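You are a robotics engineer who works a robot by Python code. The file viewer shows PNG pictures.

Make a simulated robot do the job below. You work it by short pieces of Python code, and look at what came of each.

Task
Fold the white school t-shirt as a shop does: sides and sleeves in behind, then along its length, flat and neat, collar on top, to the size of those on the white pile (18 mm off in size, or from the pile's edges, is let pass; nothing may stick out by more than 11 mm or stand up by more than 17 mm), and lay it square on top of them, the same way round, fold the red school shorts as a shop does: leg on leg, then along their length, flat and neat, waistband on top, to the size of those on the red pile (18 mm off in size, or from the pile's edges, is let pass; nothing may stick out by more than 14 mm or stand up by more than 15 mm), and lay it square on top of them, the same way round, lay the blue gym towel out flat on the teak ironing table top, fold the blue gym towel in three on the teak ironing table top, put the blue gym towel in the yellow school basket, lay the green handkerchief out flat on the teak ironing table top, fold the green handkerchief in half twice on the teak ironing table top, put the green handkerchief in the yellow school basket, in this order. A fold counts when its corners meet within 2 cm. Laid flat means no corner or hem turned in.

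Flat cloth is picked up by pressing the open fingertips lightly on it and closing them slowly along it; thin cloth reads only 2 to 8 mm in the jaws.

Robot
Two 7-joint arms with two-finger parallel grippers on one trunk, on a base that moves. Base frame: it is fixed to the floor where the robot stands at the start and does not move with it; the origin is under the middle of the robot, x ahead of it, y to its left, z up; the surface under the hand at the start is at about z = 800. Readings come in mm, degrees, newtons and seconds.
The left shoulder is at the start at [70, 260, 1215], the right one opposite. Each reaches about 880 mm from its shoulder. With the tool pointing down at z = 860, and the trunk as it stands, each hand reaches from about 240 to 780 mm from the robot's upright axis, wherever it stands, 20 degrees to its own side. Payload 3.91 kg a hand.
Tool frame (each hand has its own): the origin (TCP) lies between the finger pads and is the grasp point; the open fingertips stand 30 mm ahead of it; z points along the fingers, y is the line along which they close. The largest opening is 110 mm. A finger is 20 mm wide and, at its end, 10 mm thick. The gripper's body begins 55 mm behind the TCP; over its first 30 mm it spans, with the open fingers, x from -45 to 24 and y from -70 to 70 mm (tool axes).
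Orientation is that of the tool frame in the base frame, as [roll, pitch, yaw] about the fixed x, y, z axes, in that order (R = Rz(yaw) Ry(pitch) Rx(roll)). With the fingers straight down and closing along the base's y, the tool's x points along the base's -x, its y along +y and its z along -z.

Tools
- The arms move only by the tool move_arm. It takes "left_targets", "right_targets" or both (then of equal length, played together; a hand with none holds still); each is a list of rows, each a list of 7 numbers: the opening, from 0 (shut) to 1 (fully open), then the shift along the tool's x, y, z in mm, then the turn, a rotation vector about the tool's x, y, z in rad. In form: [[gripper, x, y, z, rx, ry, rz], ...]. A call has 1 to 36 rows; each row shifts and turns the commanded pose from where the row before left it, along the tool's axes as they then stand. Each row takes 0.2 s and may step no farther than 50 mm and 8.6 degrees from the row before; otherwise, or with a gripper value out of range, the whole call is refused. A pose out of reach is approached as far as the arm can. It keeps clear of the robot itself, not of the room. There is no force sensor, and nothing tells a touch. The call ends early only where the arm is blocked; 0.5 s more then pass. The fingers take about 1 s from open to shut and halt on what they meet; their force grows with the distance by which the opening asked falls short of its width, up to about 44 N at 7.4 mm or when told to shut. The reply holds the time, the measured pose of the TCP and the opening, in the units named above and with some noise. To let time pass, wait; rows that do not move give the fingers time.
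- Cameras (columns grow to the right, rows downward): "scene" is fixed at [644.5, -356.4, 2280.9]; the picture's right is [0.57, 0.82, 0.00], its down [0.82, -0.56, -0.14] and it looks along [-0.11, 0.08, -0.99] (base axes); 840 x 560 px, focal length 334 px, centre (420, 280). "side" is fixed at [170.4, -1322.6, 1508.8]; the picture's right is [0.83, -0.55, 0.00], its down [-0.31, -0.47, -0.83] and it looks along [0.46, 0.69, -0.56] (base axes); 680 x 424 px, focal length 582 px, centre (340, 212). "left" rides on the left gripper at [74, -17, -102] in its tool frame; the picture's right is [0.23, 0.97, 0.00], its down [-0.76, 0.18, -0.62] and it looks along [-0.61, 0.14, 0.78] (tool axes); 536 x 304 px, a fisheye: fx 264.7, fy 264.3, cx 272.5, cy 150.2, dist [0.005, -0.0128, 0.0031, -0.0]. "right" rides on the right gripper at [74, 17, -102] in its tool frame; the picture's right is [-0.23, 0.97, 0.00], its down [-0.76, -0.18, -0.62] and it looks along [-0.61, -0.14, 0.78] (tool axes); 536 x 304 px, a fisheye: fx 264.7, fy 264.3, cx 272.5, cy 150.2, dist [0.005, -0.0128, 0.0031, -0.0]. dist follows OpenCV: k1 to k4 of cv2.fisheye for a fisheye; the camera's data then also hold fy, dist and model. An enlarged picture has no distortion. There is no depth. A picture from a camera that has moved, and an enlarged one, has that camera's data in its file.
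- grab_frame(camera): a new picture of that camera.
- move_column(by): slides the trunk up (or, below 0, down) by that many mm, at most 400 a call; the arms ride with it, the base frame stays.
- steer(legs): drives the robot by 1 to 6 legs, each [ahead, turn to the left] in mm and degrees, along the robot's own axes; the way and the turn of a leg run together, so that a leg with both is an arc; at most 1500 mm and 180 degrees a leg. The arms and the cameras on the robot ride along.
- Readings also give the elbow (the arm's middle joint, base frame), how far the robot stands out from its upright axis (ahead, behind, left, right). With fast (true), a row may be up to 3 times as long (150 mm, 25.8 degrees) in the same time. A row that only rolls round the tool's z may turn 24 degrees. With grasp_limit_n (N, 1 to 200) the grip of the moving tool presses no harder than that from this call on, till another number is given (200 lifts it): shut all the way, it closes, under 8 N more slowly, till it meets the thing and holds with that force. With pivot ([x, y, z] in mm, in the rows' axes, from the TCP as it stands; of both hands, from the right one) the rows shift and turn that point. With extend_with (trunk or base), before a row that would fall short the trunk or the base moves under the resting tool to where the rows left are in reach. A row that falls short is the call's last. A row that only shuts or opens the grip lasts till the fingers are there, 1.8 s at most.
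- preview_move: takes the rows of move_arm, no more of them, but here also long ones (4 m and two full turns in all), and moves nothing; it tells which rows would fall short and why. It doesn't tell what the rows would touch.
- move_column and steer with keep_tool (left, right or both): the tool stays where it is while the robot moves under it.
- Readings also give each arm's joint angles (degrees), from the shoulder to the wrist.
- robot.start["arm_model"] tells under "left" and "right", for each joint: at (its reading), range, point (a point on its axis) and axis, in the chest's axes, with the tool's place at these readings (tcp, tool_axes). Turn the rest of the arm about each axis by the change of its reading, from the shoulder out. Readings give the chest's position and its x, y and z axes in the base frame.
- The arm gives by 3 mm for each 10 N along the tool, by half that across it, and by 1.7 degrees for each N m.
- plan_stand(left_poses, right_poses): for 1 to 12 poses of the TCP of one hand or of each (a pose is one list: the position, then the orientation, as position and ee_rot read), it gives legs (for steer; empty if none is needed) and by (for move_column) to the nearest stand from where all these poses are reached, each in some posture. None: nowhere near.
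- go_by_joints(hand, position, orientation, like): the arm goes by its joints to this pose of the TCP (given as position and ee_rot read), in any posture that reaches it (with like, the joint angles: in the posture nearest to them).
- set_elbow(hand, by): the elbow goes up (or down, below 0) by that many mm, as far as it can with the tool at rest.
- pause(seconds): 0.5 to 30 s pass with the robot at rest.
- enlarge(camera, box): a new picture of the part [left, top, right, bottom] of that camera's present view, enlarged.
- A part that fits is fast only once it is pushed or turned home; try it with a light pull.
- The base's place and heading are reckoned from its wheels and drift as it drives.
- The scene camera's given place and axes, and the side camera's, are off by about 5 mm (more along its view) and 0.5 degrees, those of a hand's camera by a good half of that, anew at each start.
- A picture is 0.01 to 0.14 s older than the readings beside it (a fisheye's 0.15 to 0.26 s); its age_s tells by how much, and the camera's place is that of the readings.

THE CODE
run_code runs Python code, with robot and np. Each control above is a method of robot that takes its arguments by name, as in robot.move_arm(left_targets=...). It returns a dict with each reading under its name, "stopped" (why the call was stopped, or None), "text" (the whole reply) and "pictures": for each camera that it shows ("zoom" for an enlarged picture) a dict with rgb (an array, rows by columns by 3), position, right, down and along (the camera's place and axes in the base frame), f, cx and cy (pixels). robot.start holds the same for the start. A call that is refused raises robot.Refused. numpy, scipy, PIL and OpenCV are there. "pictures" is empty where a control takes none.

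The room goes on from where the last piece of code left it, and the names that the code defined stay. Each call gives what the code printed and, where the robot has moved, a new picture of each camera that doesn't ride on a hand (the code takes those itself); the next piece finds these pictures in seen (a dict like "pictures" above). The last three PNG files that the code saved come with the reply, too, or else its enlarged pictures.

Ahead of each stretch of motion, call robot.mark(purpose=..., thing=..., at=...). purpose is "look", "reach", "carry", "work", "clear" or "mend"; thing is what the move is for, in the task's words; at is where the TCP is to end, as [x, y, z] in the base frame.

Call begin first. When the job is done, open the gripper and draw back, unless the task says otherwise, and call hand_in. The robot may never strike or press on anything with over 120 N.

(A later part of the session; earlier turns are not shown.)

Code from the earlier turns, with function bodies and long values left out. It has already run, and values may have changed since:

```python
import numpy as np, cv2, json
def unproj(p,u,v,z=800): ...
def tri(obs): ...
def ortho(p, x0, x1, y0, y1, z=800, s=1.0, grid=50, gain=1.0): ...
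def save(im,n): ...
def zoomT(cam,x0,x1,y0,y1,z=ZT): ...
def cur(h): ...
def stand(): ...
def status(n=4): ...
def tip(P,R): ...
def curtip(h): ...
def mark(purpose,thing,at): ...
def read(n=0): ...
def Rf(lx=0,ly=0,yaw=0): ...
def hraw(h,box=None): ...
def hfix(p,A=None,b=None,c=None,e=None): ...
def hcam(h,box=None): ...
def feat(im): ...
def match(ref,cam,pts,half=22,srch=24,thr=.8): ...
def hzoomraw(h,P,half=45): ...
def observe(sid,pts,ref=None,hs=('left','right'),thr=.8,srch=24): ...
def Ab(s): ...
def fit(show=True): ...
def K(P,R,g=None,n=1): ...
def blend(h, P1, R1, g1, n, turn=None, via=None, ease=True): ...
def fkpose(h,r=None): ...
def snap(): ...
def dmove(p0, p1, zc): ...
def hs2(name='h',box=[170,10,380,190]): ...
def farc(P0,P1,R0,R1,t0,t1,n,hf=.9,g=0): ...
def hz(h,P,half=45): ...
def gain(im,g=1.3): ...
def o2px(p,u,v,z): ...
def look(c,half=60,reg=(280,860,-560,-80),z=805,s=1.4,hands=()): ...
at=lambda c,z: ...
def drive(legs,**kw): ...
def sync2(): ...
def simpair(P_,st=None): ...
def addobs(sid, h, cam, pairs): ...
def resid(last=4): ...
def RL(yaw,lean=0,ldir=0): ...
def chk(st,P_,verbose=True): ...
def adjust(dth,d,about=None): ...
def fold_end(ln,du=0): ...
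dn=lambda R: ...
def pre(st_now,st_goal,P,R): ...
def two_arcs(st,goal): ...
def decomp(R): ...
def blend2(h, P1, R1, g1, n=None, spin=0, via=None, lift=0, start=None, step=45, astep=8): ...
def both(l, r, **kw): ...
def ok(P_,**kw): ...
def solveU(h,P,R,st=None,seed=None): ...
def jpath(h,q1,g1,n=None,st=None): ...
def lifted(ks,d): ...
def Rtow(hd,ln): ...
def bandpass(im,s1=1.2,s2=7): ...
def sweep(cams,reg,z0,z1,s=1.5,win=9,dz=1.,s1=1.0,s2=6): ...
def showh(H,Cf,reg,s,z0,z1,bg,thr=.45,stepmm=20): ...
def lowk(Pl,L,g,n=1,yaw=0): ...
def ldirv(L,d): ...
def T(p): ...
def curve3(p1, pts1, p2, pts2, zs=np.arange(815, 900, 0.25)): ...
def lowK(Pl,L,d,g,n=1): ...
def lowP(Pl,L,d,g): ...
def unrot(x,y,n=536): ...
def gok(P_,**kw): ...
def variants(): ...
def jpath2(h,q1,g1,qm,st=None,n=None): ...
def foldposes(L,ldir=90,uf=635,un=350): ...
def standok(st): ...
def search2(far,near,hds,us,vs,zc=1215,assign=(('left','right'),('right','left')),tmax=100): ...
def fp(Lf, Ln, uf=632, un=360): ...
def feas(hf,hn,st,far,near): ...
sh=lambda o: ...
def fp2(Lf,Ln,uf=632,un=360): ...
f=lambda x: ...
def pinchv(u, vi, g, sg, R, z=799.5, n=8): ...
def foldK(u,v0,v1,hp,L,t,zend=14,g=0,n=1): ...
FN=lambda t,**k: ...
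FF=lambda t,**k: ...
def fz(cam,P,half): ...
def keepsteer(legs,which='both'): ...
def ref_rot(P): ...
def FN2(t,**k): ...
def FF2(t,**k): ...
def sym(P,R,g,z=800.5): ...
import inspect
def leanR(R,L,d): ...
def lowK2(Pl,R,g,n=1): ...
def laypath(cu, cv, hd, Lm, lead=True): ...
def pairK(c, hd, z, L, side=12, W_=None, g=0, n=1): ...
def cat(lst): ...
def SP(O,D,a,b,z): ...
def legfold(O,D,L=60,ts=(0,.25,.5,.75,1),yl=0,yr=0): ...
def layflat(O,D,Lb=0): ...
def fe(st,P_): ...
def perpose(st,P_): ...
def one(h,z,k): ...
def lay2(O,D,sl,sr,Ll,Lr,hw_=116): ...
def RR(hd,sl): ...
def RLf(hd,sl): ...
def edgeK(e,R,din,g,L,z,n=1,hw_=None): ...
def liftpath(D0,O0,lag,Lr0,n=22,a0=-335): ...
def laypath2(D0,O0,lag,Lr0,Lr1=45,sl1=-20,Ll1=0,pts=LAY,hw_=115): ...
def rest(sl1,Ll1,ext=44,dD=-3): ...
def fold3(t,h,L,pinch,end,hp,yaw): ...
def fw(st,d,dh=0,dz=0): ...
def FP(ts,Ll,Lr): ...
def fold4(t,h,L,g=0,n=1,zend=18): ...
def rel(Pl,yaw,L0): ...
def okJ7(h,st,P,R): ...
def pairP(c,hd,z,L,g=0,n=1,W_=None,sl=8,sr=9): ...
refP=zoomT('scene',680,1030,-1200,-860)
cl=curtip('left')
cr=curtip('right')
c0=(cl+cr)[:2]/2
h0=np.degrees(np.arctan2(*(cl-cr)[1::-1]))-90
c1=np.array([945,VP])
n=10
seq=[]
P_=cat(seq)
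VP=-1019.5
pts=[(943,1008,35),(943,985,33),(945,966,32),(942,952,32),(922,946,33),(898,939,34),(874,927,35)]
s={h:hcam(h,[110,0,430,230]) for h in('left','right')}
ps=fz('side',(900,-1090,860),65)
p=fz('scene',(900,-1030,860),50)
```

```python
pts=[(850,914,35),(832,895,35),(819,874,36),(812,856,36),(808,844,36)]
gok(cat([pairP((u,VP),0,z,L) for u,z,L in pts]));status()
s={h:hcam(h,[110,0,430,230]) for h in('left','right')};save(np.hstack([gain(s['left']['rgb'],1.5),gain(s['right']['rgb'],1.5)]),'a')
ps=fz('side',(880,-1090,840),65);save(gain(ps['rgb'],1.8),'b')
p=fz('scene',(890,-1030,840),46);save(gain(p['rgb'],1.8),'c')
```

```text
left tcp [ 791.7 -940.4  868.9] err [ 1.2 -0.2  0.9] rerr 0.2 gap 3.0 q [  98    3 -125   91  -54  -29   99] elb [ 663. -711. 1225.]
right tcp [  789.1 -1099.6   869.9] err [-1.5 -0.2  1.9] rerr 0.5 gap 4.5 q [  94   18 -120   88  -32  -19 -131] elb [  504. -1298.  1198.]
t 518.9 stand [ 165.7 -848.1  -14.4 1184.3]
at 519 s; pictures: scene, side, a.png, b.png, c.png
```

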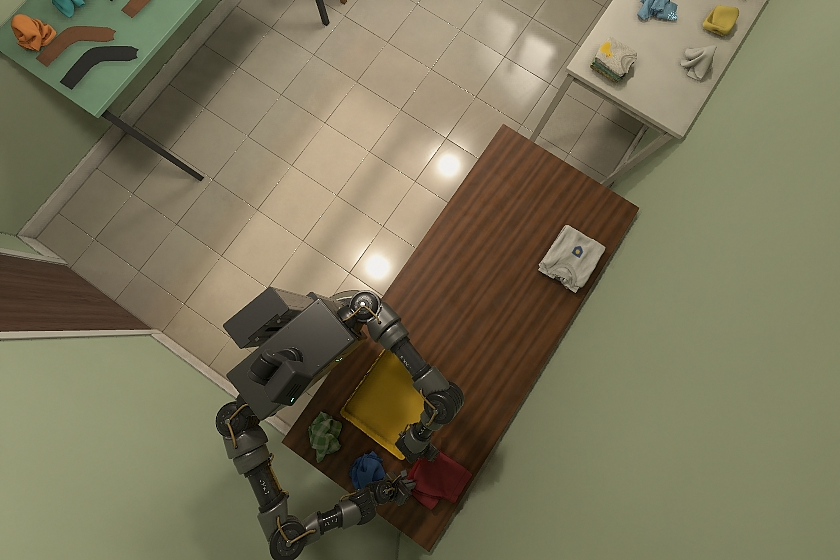

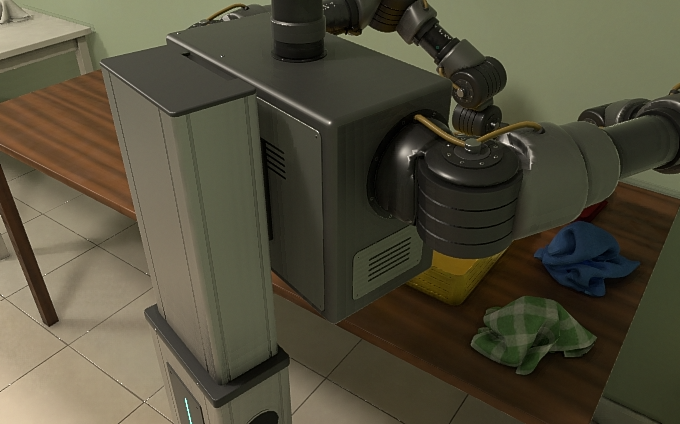

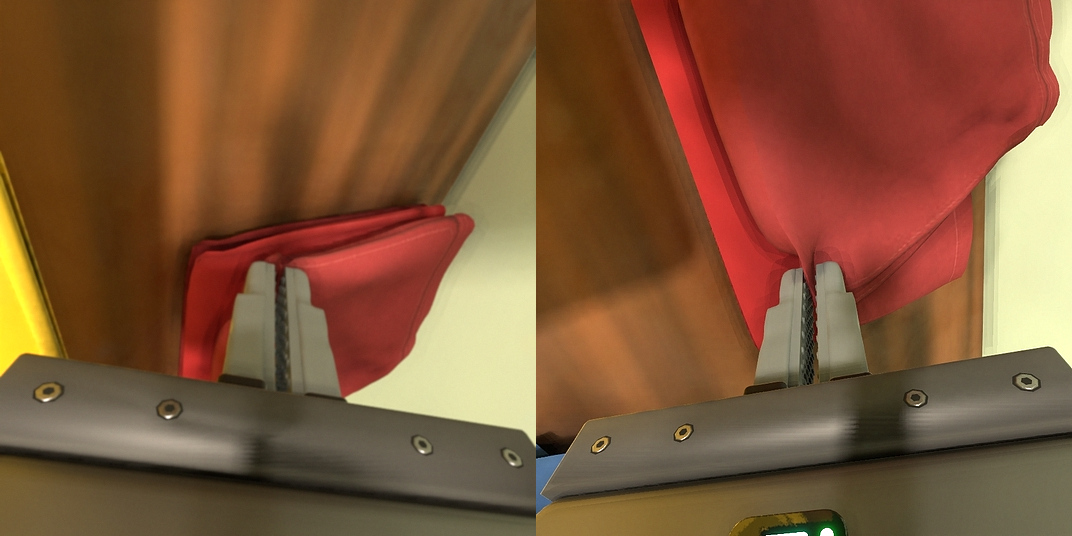

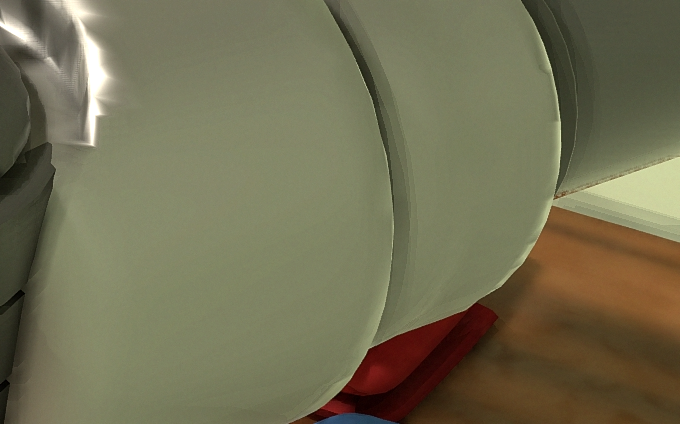

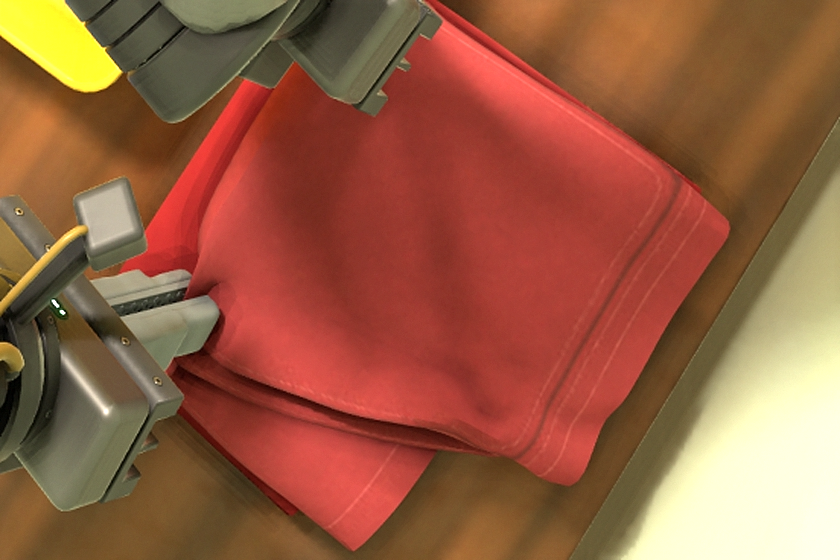

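```python
for nm,o in(('waist hinge corner',[(s['left'],470,222),(p,730,228)]),('waist outer corner',[(s['right'],1058-536,95),(p,575,485)]),('lower outer hem',[(s['right'],966-536,275),(p,353,550)])):
    X,e=tri(o);print(nm,X.round(1),np.round(e,1))
reg=(740,1030,-1200,-890)
def outl(im,reg,s_):
    im=im.copy();pts=np.array([[977,-934],[975,-1066],[940,-1069],[918,-1085],[918,-1134],[901,-1134],[901,-1150],[780,-1135],[781,-938],[977,-934]],float)
    px=np.stack([(reg[3]-pts[:,1])*s_,(reg[1]-pts[:,0])*s_],1).astype(np.int32);cv2.polylines(im,[px],False,(0,255,0),1);return im
pp=zoomT('scene',*reg)
save(np.hstack([outl(ortho(pp,*reg,836,2.4,20,1.7),reg,2.4),outl(ortho(refP,*reg,820,2.4,20,1.5),reg,2.4)]),'c')
```

```text
waist hinge corner [ 989.2 -937.1  836.1] [0.7 0.7]
waist outer corner [  979.6 -1050.3   864.3] [2.7 2.7]
lower outer hem [  921.4 -1135.4   845.9] [0. 0.]
at 519 s; pictures: c.png
```

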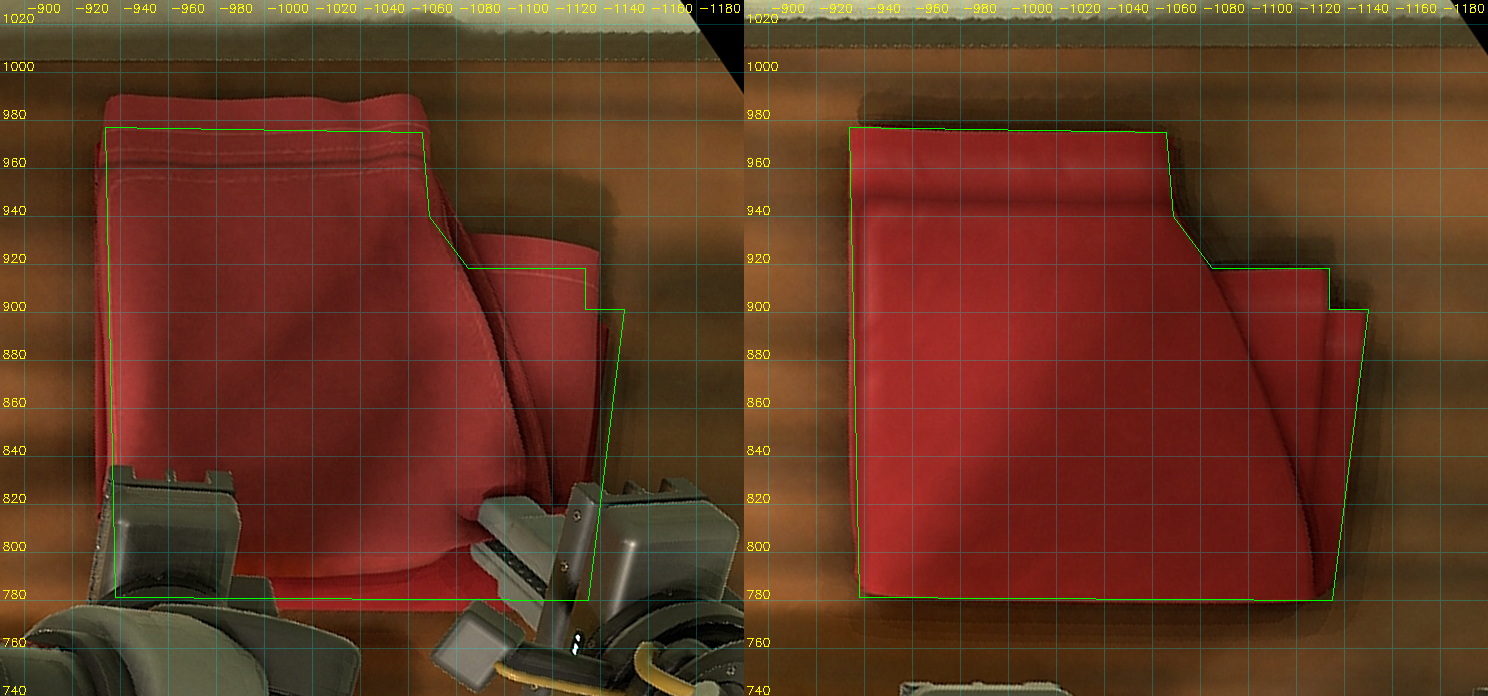

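```python
VP2=VP-4
mark('carry','red school shorts',(780,VP2,862))
gok(cat([pairP((802,VP-2),0,841,38),pairP((797,VP2),0,838,40)]));status()
s={h:hcam(h,[110,0,430,230]) for h in('left','right')};save(np.hstack([gain(s['left']['rgb'],1.5),gain(s['right']['rgb'],1.5)]),'a')
pp=zoomT('scene',*reg);save(outl(ortho(pp,*reg,842,2.6,20,1.7),reg,2.6),'c')
```

```text
left tcp [ 778.7 -942.4  861.7] err [0.8 1.8 0.9] rerr 0.4 gap 3.1 q [  97    1 -126   94  -57  -35  104] elb [ 659. -725. 1213.]
right tcp [  779.3 -1101.2   864. ] err [1.3 2.1 3.3] rerr 0.9 gap 4.4 q [  93   21 -121   93  -27  -26 -134] elb [  496. -1314.  1187.]
t 520.0 stand [ 166.2 -847.9  -14.4 1184.2]
at 520 s; pictures: scene, side, a.png, c.png
```

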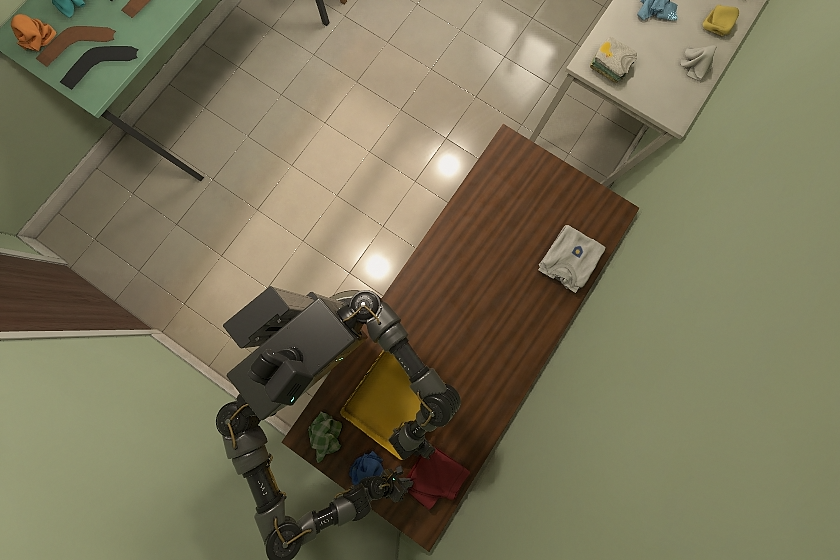

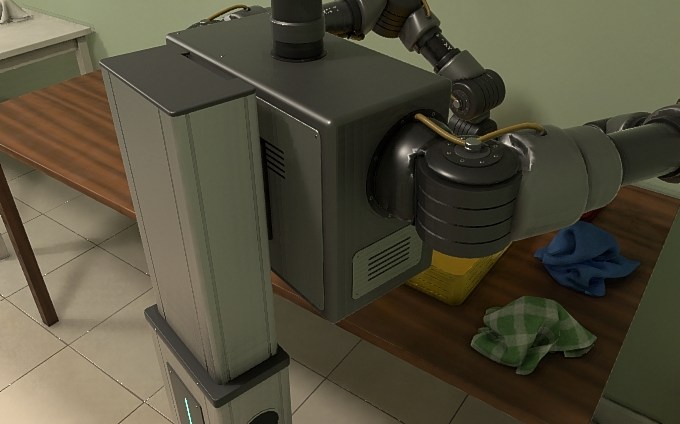

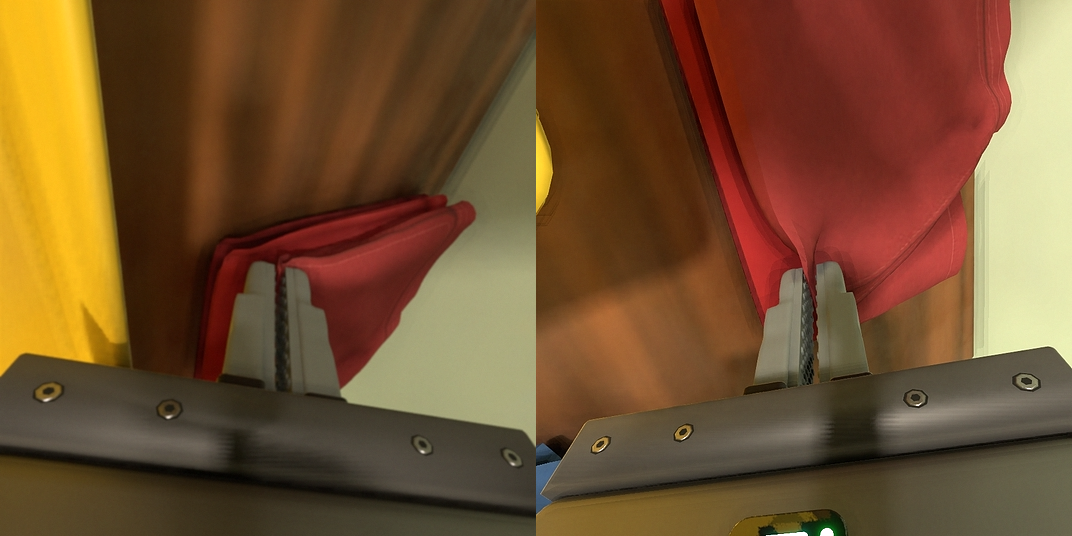

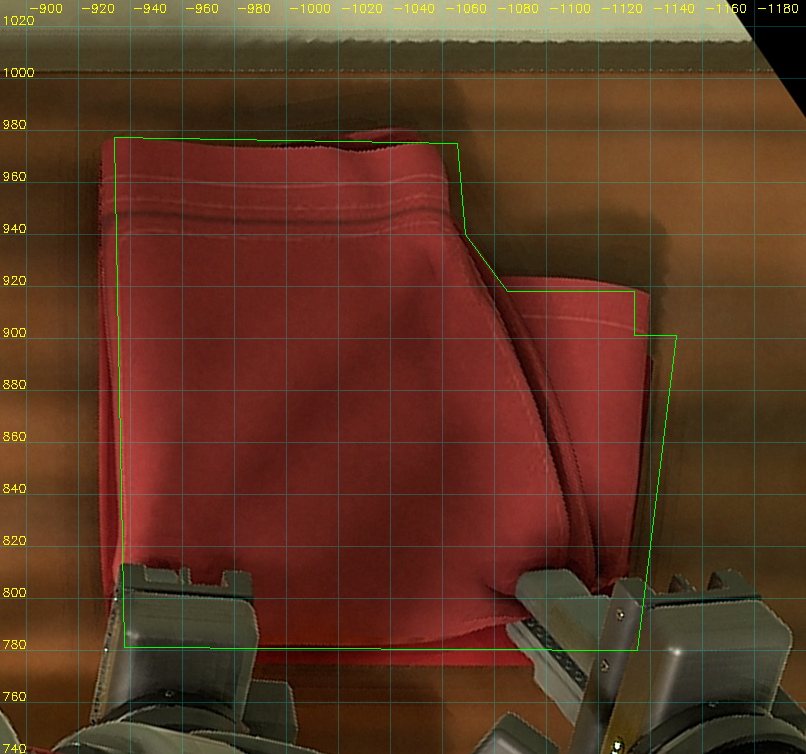

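```python
mark('clear','red school shorts',(730,VP2,940))
P_={}
for h in('left','right'):
    R=cur(h)[1];Pl=curtip(h)+[-2,0,.5 if h=='left' else 1.5];ax=-R[:,2]
    P_[h]=[lowK2(Pl,R,9),lowK2(Pl,R,16),lowK2(Pl,R,24),lowK2(Pl+[-6,0,2],R,26),lowK2(Pl+[-13,0,9],R,26),lowK2(Pl+[-24,0,26],R,26),lowK2(Pl+[-34,0,52],leanR(R,-5,0),26),lowK2(Pl+[-38,0,80],leanR(R,-11,0),26)]
gok(P_);status()
s={h:hcam(h,[110,0,430,230]) for h in('left','right')};save(np.hstack([gain(s['left']['rgb'],1.5),gain(s['right']['rgb'],1.5)]),'a')
pp=zoomT('scene',*reg);save(outl(ortho(pp,*reg,842,2.6,20,1.7),reg,2.6),'c')
ps=fz('side',(860,-1090,840),65);save(gain(ps['rgb'],1.8),'b')
```

```text
left tcp [ 753.6 -943.1  951.8] err [-0.4  1.1  1. ] rerr 0.2 gap 26.5 q [ 108    5 -116   99  -64  -16  106] elb [ 654. -696. 1283.]
right tcp [  753.5 -1102.2   949.7] err [-0.5  1.1 -2. ] rerr 0.2 gap 25.6 q [ 106   21 -118   96  -44   -8 -122] elb [  489. -1312.  1268.]
t 522.2 stand [ 168.  -849.5  -14.4 1185.5]
at 522 s; pictures: scene, side, a.png, c.png, b.png
```

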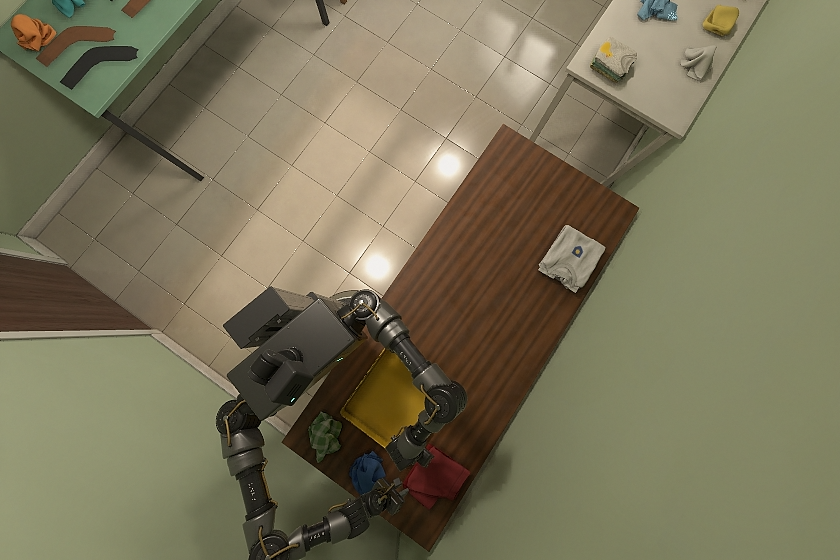

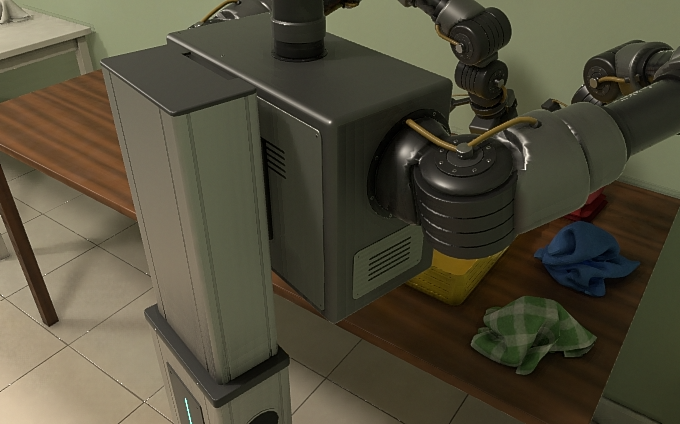

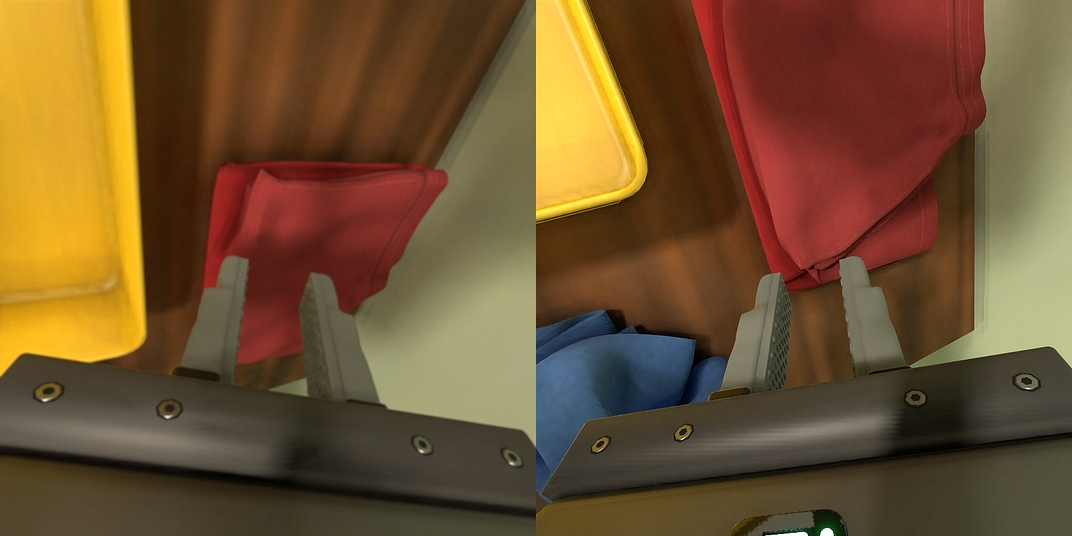

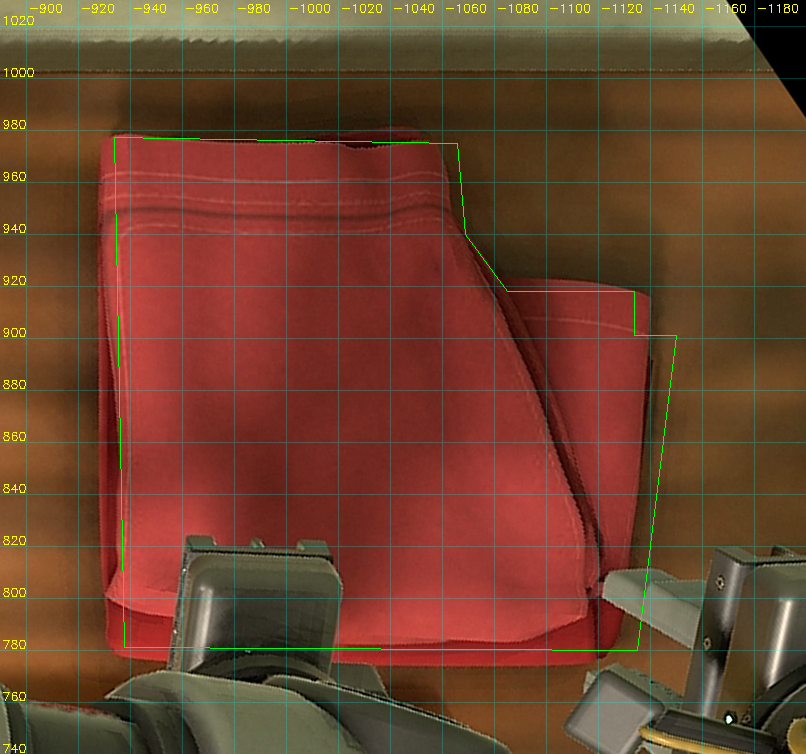

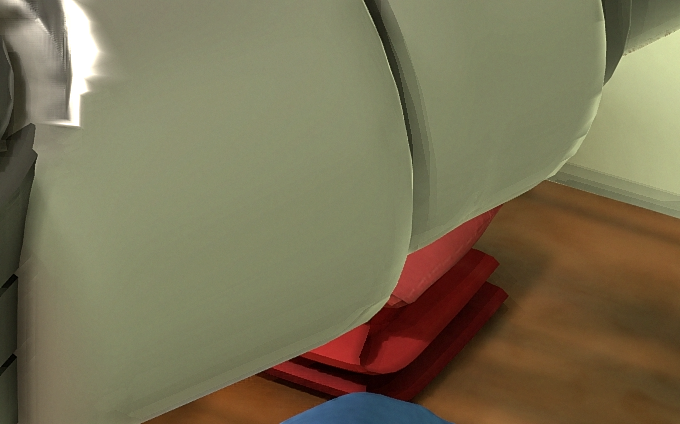

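```python
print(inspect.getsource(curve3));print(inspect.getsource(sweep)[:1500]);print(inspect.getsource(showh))
pl=hcam('left',[215,30,385,200]);pr=hcam('right',[200,0,410,175])
pr2=hcam('right')
save(np.hstack([gain(pl['rgb'],2.0),gain(pr['rgb'],2.0),gain(pr2['rgb'],1.8)]),'a')
p=fz('scene',(880,-1030,840),44);save(gain(p['rgb'],1.9),'c')
```

```text
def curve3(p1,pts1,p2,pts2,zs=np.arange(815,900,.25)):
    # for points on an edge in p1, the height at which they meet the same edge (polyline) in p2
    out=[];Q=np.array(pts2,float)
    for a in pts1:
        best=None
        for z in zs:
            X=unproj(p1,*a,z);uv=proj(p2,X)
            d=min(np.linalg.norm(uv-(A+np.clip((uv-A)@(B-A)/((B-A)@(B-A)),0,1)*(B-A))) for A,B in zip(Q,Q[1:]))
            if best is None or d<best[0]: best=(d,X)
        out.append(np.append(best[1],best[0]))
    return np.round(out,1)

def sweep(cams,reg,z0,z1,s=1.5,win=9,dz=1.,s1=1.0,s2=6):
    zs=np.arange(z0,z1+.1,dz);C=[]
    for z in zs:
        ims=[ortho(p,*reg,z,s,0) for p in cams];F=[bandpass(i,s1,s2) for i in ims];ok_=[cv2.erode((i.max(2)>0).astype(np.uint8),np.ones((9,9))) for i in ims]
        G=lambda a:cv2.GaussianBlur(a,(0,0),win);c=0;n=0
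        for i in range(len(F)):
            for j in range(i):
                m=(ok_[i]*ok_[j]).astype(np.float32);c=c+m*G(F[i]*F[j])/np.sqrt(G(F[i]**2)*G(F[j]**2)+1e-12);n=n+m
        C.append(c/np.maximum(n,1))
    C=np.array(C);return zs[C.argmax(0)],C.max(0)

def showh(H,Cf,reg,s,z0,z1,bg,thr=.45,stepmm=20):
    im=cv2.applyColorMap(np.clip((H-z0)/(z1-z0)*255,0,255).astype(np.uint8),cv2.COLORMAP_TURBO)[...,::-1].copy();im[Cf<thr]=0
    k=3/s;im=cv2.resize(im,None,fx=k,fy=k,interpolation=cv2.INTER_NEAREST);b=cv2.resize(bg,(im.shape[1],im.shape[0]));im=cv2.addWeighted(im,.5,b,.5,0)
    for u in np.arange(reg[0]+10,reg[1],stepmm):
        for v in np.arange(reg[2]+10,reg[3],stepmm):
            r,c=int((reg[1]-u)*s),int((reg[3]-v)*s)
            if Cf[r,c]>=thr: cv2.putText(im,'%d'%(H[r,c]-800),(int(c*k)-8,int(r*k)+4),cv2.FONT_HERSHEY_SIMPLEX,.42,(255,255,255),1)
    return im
at 522 s; pictures: a.png, c.png
```

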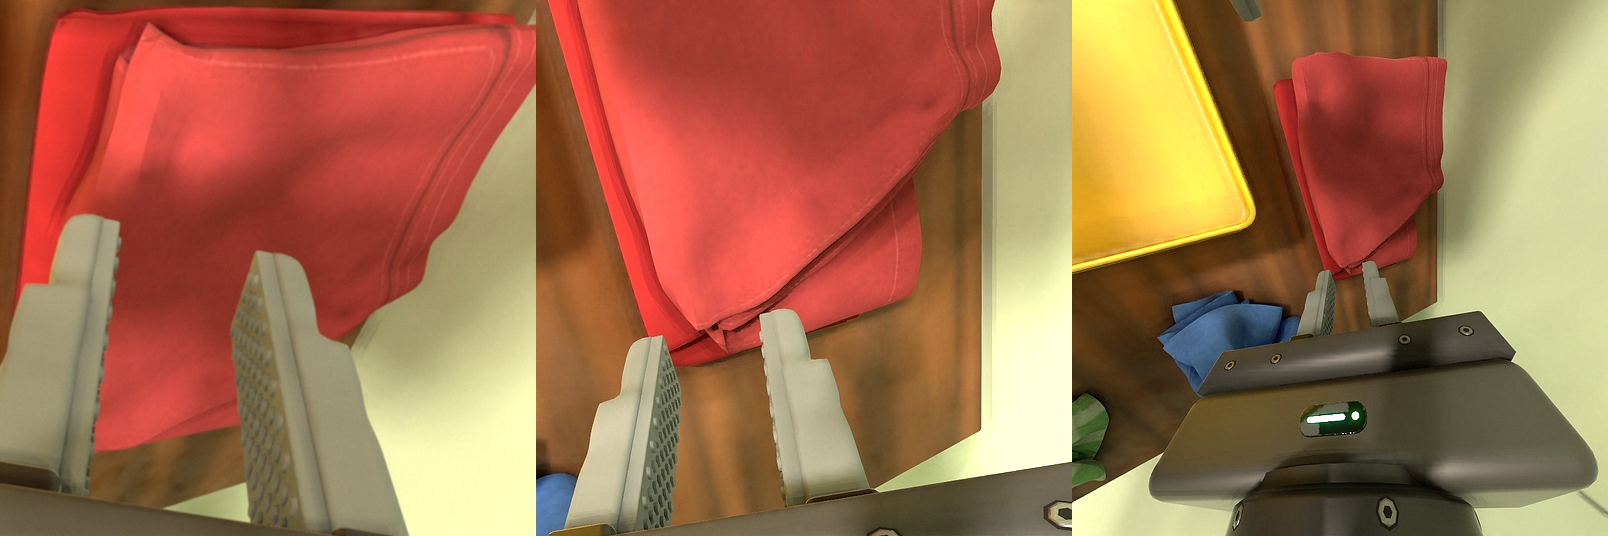

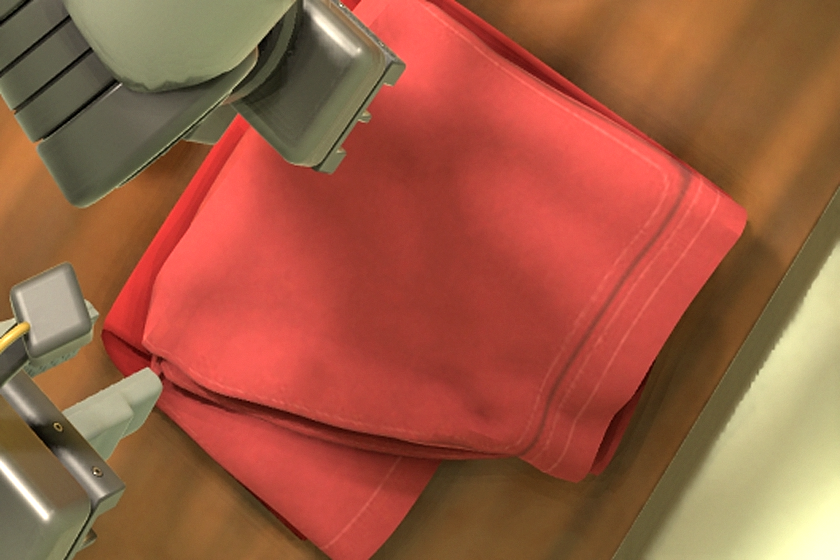

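```python
wb=[(688,172),(665,220),(640,255),(600,310),(570,365),(552,400),(543,430),(525,452)]
print('waistband L');print(curve3(pl,[(510,35),(500,70),(480,110),(450,160),(430,200),(405,245),(392,290)],p,wb))
print('waistband R');print(curve3(pr,[(412,5),(414,40),(429,70),(432,95)],p,wb))
print('seam');print(curve3(pr,[(200,318),(244,293),(294,253),(344,208),(389,158),(415,120)],p,[(160,358),(215,393),(290,413),(350,428),(430,443),(500,450),(520,452)]))
print('hinge stitch');print(curve3(pl,[(200,60),(260,67),(340,65),(410,55),(470,45)],p,[(400,-5),(430,15),(480,50),(540,85),(600,125),(650,160),(662,172)]))
for nm,o in(('crotch tip',[(pl,147,22),(pr2,1316-1072,53)]),('fold outer',[(pr,700-536,330),(p,145,343)]),('hem corner',[(pr,912-536,295),(p,352,568)]),('pile corner',[(pr,655-536,362),(p,103,335)]),('pile near-left corner',[(pl,57,12),(pr2,1275-1072,83)])):
    X,e=tri(o);print(nm,X.round(1),np.round(e,1))
Hh,Cf=sweep([pr,pl,p],(770,990,-1145,-925),822,875,s=1.5,win=10)
save(showh(Hh,Cf,(770,990,-1145,-925),1.5,825,870,ortho(p,770,990,-1145,-925,845,1.5,0,1.8),thr=.3),'b')
```

```text
waistband L
[[  946.8  -931.3   840.8     0.1]
 [  946.8  -942.6   844.2     0.2]
 [  947.   -958.    845.      0.3]
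 [  945.6  -979.7   845.      0.1]
 [  943.7  -997.1   847.2     0.1]
 [  945.4 -1021.8   846.      0.3]
 [  948.4 -1045.5   849.8     0.1]]
waistband R
[[  947.7 -1019.3   838.5     0. ]
 [  948.6 -1032.3   838.5     0.2]
 [  949.3 -1045.2   846.      0.1]
 [  948.  -1055.2   848.8     0.1]]
seam
[[  827.8 -1125.6   815.      1.4]
 [  822.2 -1103.5   871.      1. ]
 [  830.9 -1088.8   894.5     0. ]
 [  857.8 -1080.7   890.2     0. ]
 [  903.9 -1072.7   866.2     0. ]
 [  941.8 -1063.6   844.8     0. ]]
hinge stitch
[[ 813.5 -938.1  847.     0.1]
 [ 827.1 -935.3  856.8    0.1]
 [ 853.6 -933.4  859.2    0. ]
 [ 886.4 -932.8  853.8    0. ]
 [ 930.4 -935.9  839.2    0. ]]
crotch tip [ 810.2 -932.4  840.3] [10.3 10.3]
fold outer [  791.2 -1110.1   855.8] [0.9 0.9]
hem corner [  914.4 -1137.8   843.5] [0.2 0.2]
pile corner [  788.4 -1141.6   789.6] [0.6 0.6]
pile near-left corner [ 783.  -937.8  820.2] [2. 2.]
at 522 s; pictures: b.png
```

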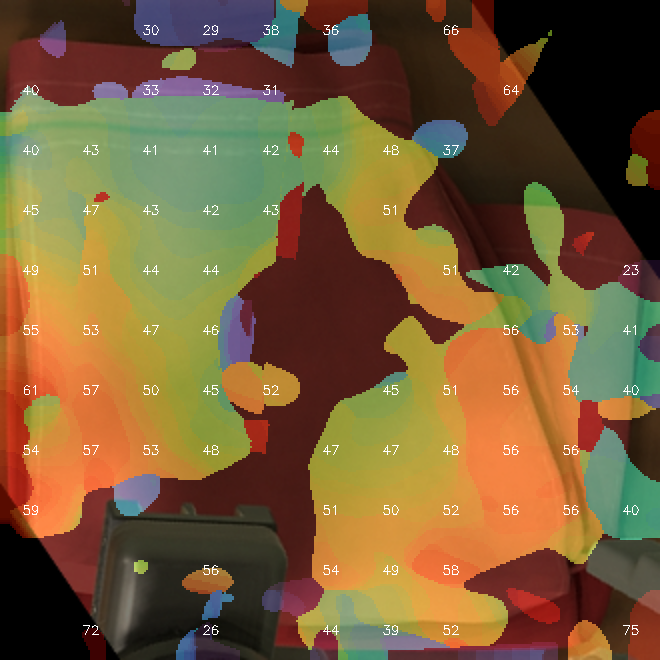

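```python
Rl=leanR(RL(90,26,-90),18,0);Rr=leanR(RL(90,4,90),16,0)
P_=both(dict(P1=(842,-936,880),R1=Rl,g1=40),dict(P1=(822,-1098,885),R1=Rr,g1=26))
print(min(simpair(P_)))
mark('work','red school shorts',(830,-1020,868))
gok(P_);status()
pl=hcam('left',[120,0,430,200]);save(gain(pl['rgb'],2.0),'a')
pl2=hcam('left',[220,40,400,140]);save(gain(pl2['rgb'],2.2),'b')
```

```text
47
left tcp [ 834.1 -922.9  906.1] err [ 0.5 -0.   0.5] rerr 0.1 gap 40.4 q [  97   20 -115   84  -38   -3   76] elb [ 678. -607. 1221.]
right tcp [  812.4 -1100.7   913.4] err [-1.4 -0.6 -0.4] rerr 0.2 gap 25.6 q [ 101    4 -123   63  -51   14 -129] elb [  532. -1215.  1242.]
t 523.8 stand [ 165.2 -849.   -14.4 1187.3]
at 524 s; pictures: scene, side, a.png, b.png
```

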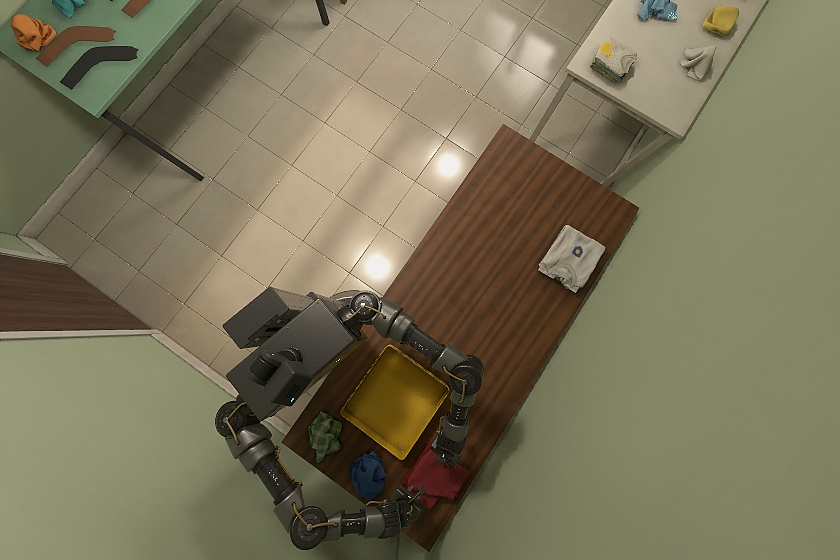

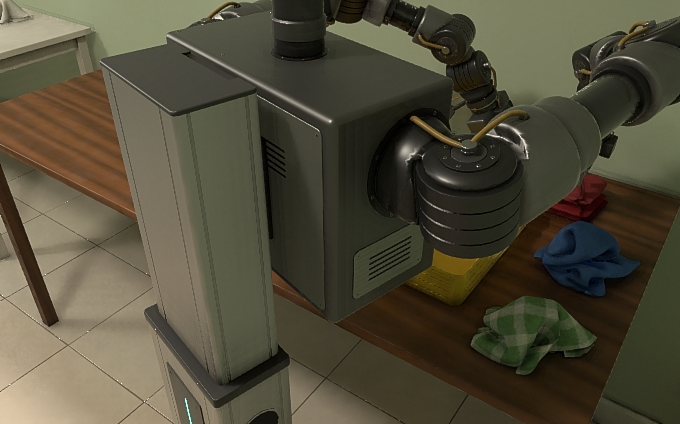

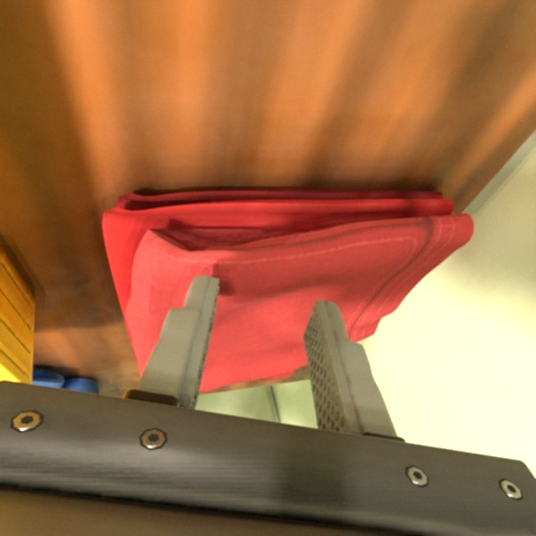

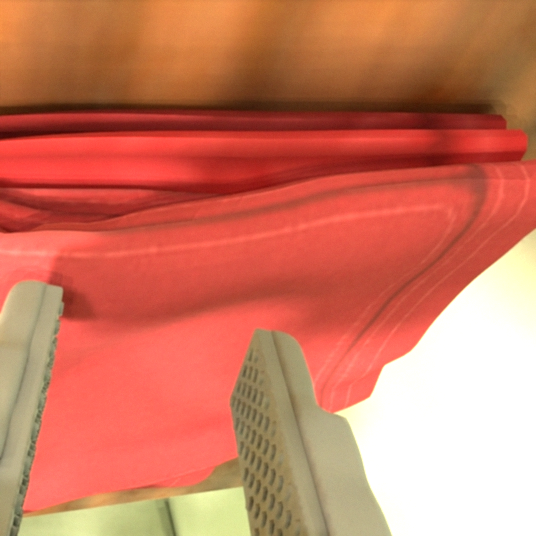

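```python
def pat(L):
    Rl=leanR(RL(90,6,-90),L,0);Rr=leanR(RL(90,4,90),L,0);out={}
    for h,R,a,b in(('left',Rl,(803,-947),(838,-945)),('right',Rr,(803,-1102),(838,-1098))):
        out[h]=blend2(h,(*a,866),R,0,n=4)+[K((*a,848),R,0),K((*a,838),R,0),K((*a,834),R,0,2),K((*a,852),R,0),K(((a[0]+b[0])/2,a[1],866),R,0),K((*b,856),R,0),K((*b,840),R,0),K((*b,834),R,0,2),K((*b,858),R,0),K((b[0]-25,b[1],890),leanR(R,6,0),10),K((b[0]-60,b[1],915),leanR(R,12,0),20)]
    return out
for L in(4,8,12):
    P_=pat(L);o,t=ok(P_);print(L,o,t[:150],min(simpair(P_)))
    if o: break
gok({h:v[:7] for h,v in P_.items()});status()
gok({h:v[7:] for h,v in P_.items()});status()
pl=hcam('left',[195,30,385,200]);pr=hcam('right',[180,0,410,175]);pr2=hcam('right')
p=fz('scene',(880,-1030,840),44)
Hh,Cf=sweep([pr,pl,p],(770,990,-1145,-925),822,875,s=1.5,win=10)
save(showh(Hh,Cf,(770,990,-1145,-925),1.5,825,870,ortho(p,770,990,-1145,-925,845,1.5,0,1.8),thr=.3),'b')
save(np.hstack([gain(pl['rgb'],2.0),gain(pr['rgb'],2.0)]),'a')
pp=zoomT('scene',*reg);save(outl(ortho(pp,*reg,842,2.6,20,1.7),reg,2.6),'c')
```

```text
4 True every row is in reach 22
left tcp [ 800.8 -944.2  870. ] err [-0.2 -0.3  6.2] rerr 0.5 gap 0.0 q [  96    2 -120   63  -58   15   80] elb [ 661. -725. 1207.]
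right tcp [  798.6 -1105.7   867.7] err [-2.4 -1.7  3.8] rerr 0.5 gap 0.0 q [  95   -3 -130   47  -55   30 -135] elb [  545. -1169.  1201.]
t 525.7 stand [ 164.1 -847.7  -14.4 1185.6]
Traceback (most recent call last):
  File "code269", line 10, in <module>
    gok({h:v[7:] for h,v in P_.items()});status()
    ~~~^^^^^^^^^^^^^^^^^^^^^^^^^^^^^^^^^
  File "code119", line 3, in gok
    if not o: raise RuntimeError('preview: '+t[:400])
              ^^^^^^^^^^^^^^^^^^^^^^^^^^^^^^^^^^^^^^^
RuntimeError: preview: right hand would fall short: row 6 (row 6: joint 3 at its end (1 is at the shoulder); short by 4.0 mm and 0.0 degrees; another posture of the arm reaches the last pose; with extend_with the robot looks for a place from which the rows are in reach)
at 526 s; pictures: scene, side
```

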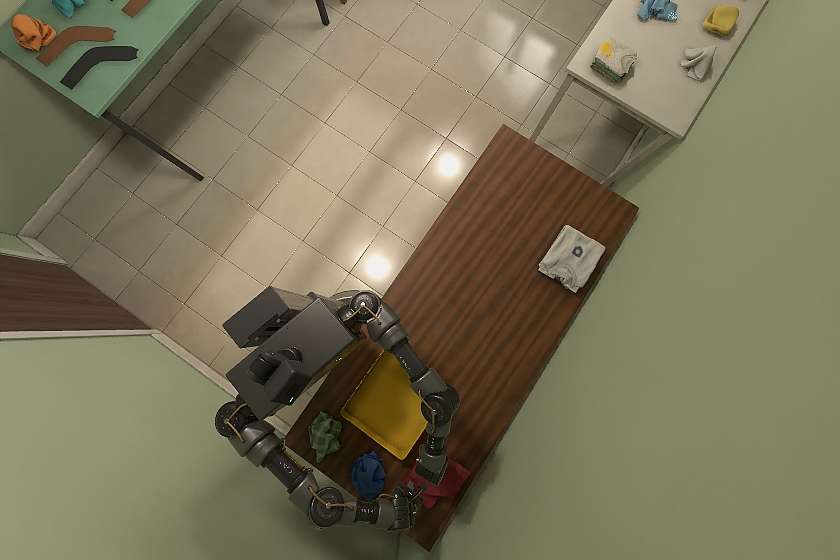

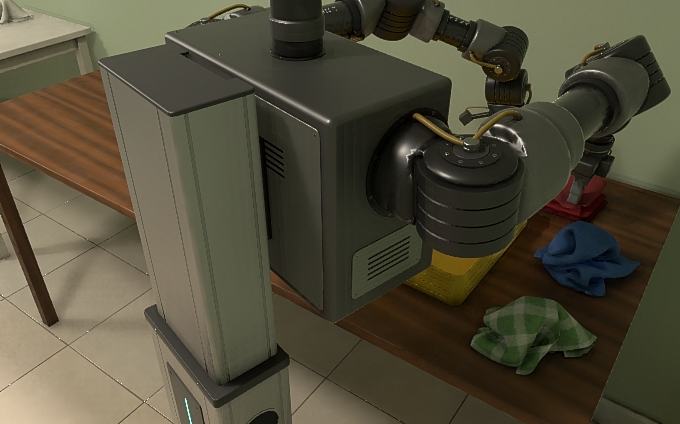

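```python
out={}
for h,Rb,a,b in(('left',RL(90,6,-90),(803,-947),(838,-945)),('right',RL(90,4,90),(803,-1102),(838,-1098))):
    f=lambda L:leanR(Rb,L if h=='right' else 4+(L-4)*.6,0)
    out[h]=[K((*a,852),f(5),0),K(((a[0]+b[0])/2,a[1],866),f(9),0),K((*b,856),f(12),0),K((*b,842),f(12),0),K((*b,835.5),f(12),0,2),K((*b,858),f(12),0),K((b[0]-25,b[1],890),f(17),10),K((b[0]-58,b[1],916),f(23),20)]
gok(out);status()
pl=hcam('left',[195,30,385,200]);pr=hcam('right',[180,0,410,175]);pr2=hcam('right')
p=fz('scene',(880,-1030,840),44)
Hh,Cf=sweep([pr,pl,p],(770,990,-1145,-925),822,875,s=1.5,win=10)
save(showh(Hh,Cf,(770,990,-1145,-925),1.5,825,870,ortho(p,770,990,-1145,-925,845,1.5,0,1.8),thr=.3),'b')
save(np.hstack([gain(pl['rgb'],2.0),gain(pr['rgb'],2.0)]),'a')
pp=zoomT('scene',*reg);save(outl(ortho(pp,*reg,842,2.6,20,1.7),reg,2.6),'c')
```

```text
left tcp [ 774.6 -941.   943.5] err [ 2.6  0.9 -1.3] rerr 0.3 gap 19.9 q [ 106    6 -116   85  -62    2   94] elb [ 659. -697. 1276.]
right tcp [  768.8 -1102.1   944.1] err [ 0.5 -2.   0.6] rerr 0.3 gap 20.3 q [ 106   14 -119   87  -51   -2 -120] elb [  507. -1269.  1273.]
t 529.0 stand [ 167.8 -848.   -14.4 1186.3]
at 529 s; pictures: scene, side, b.png, a.png, c.png
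```

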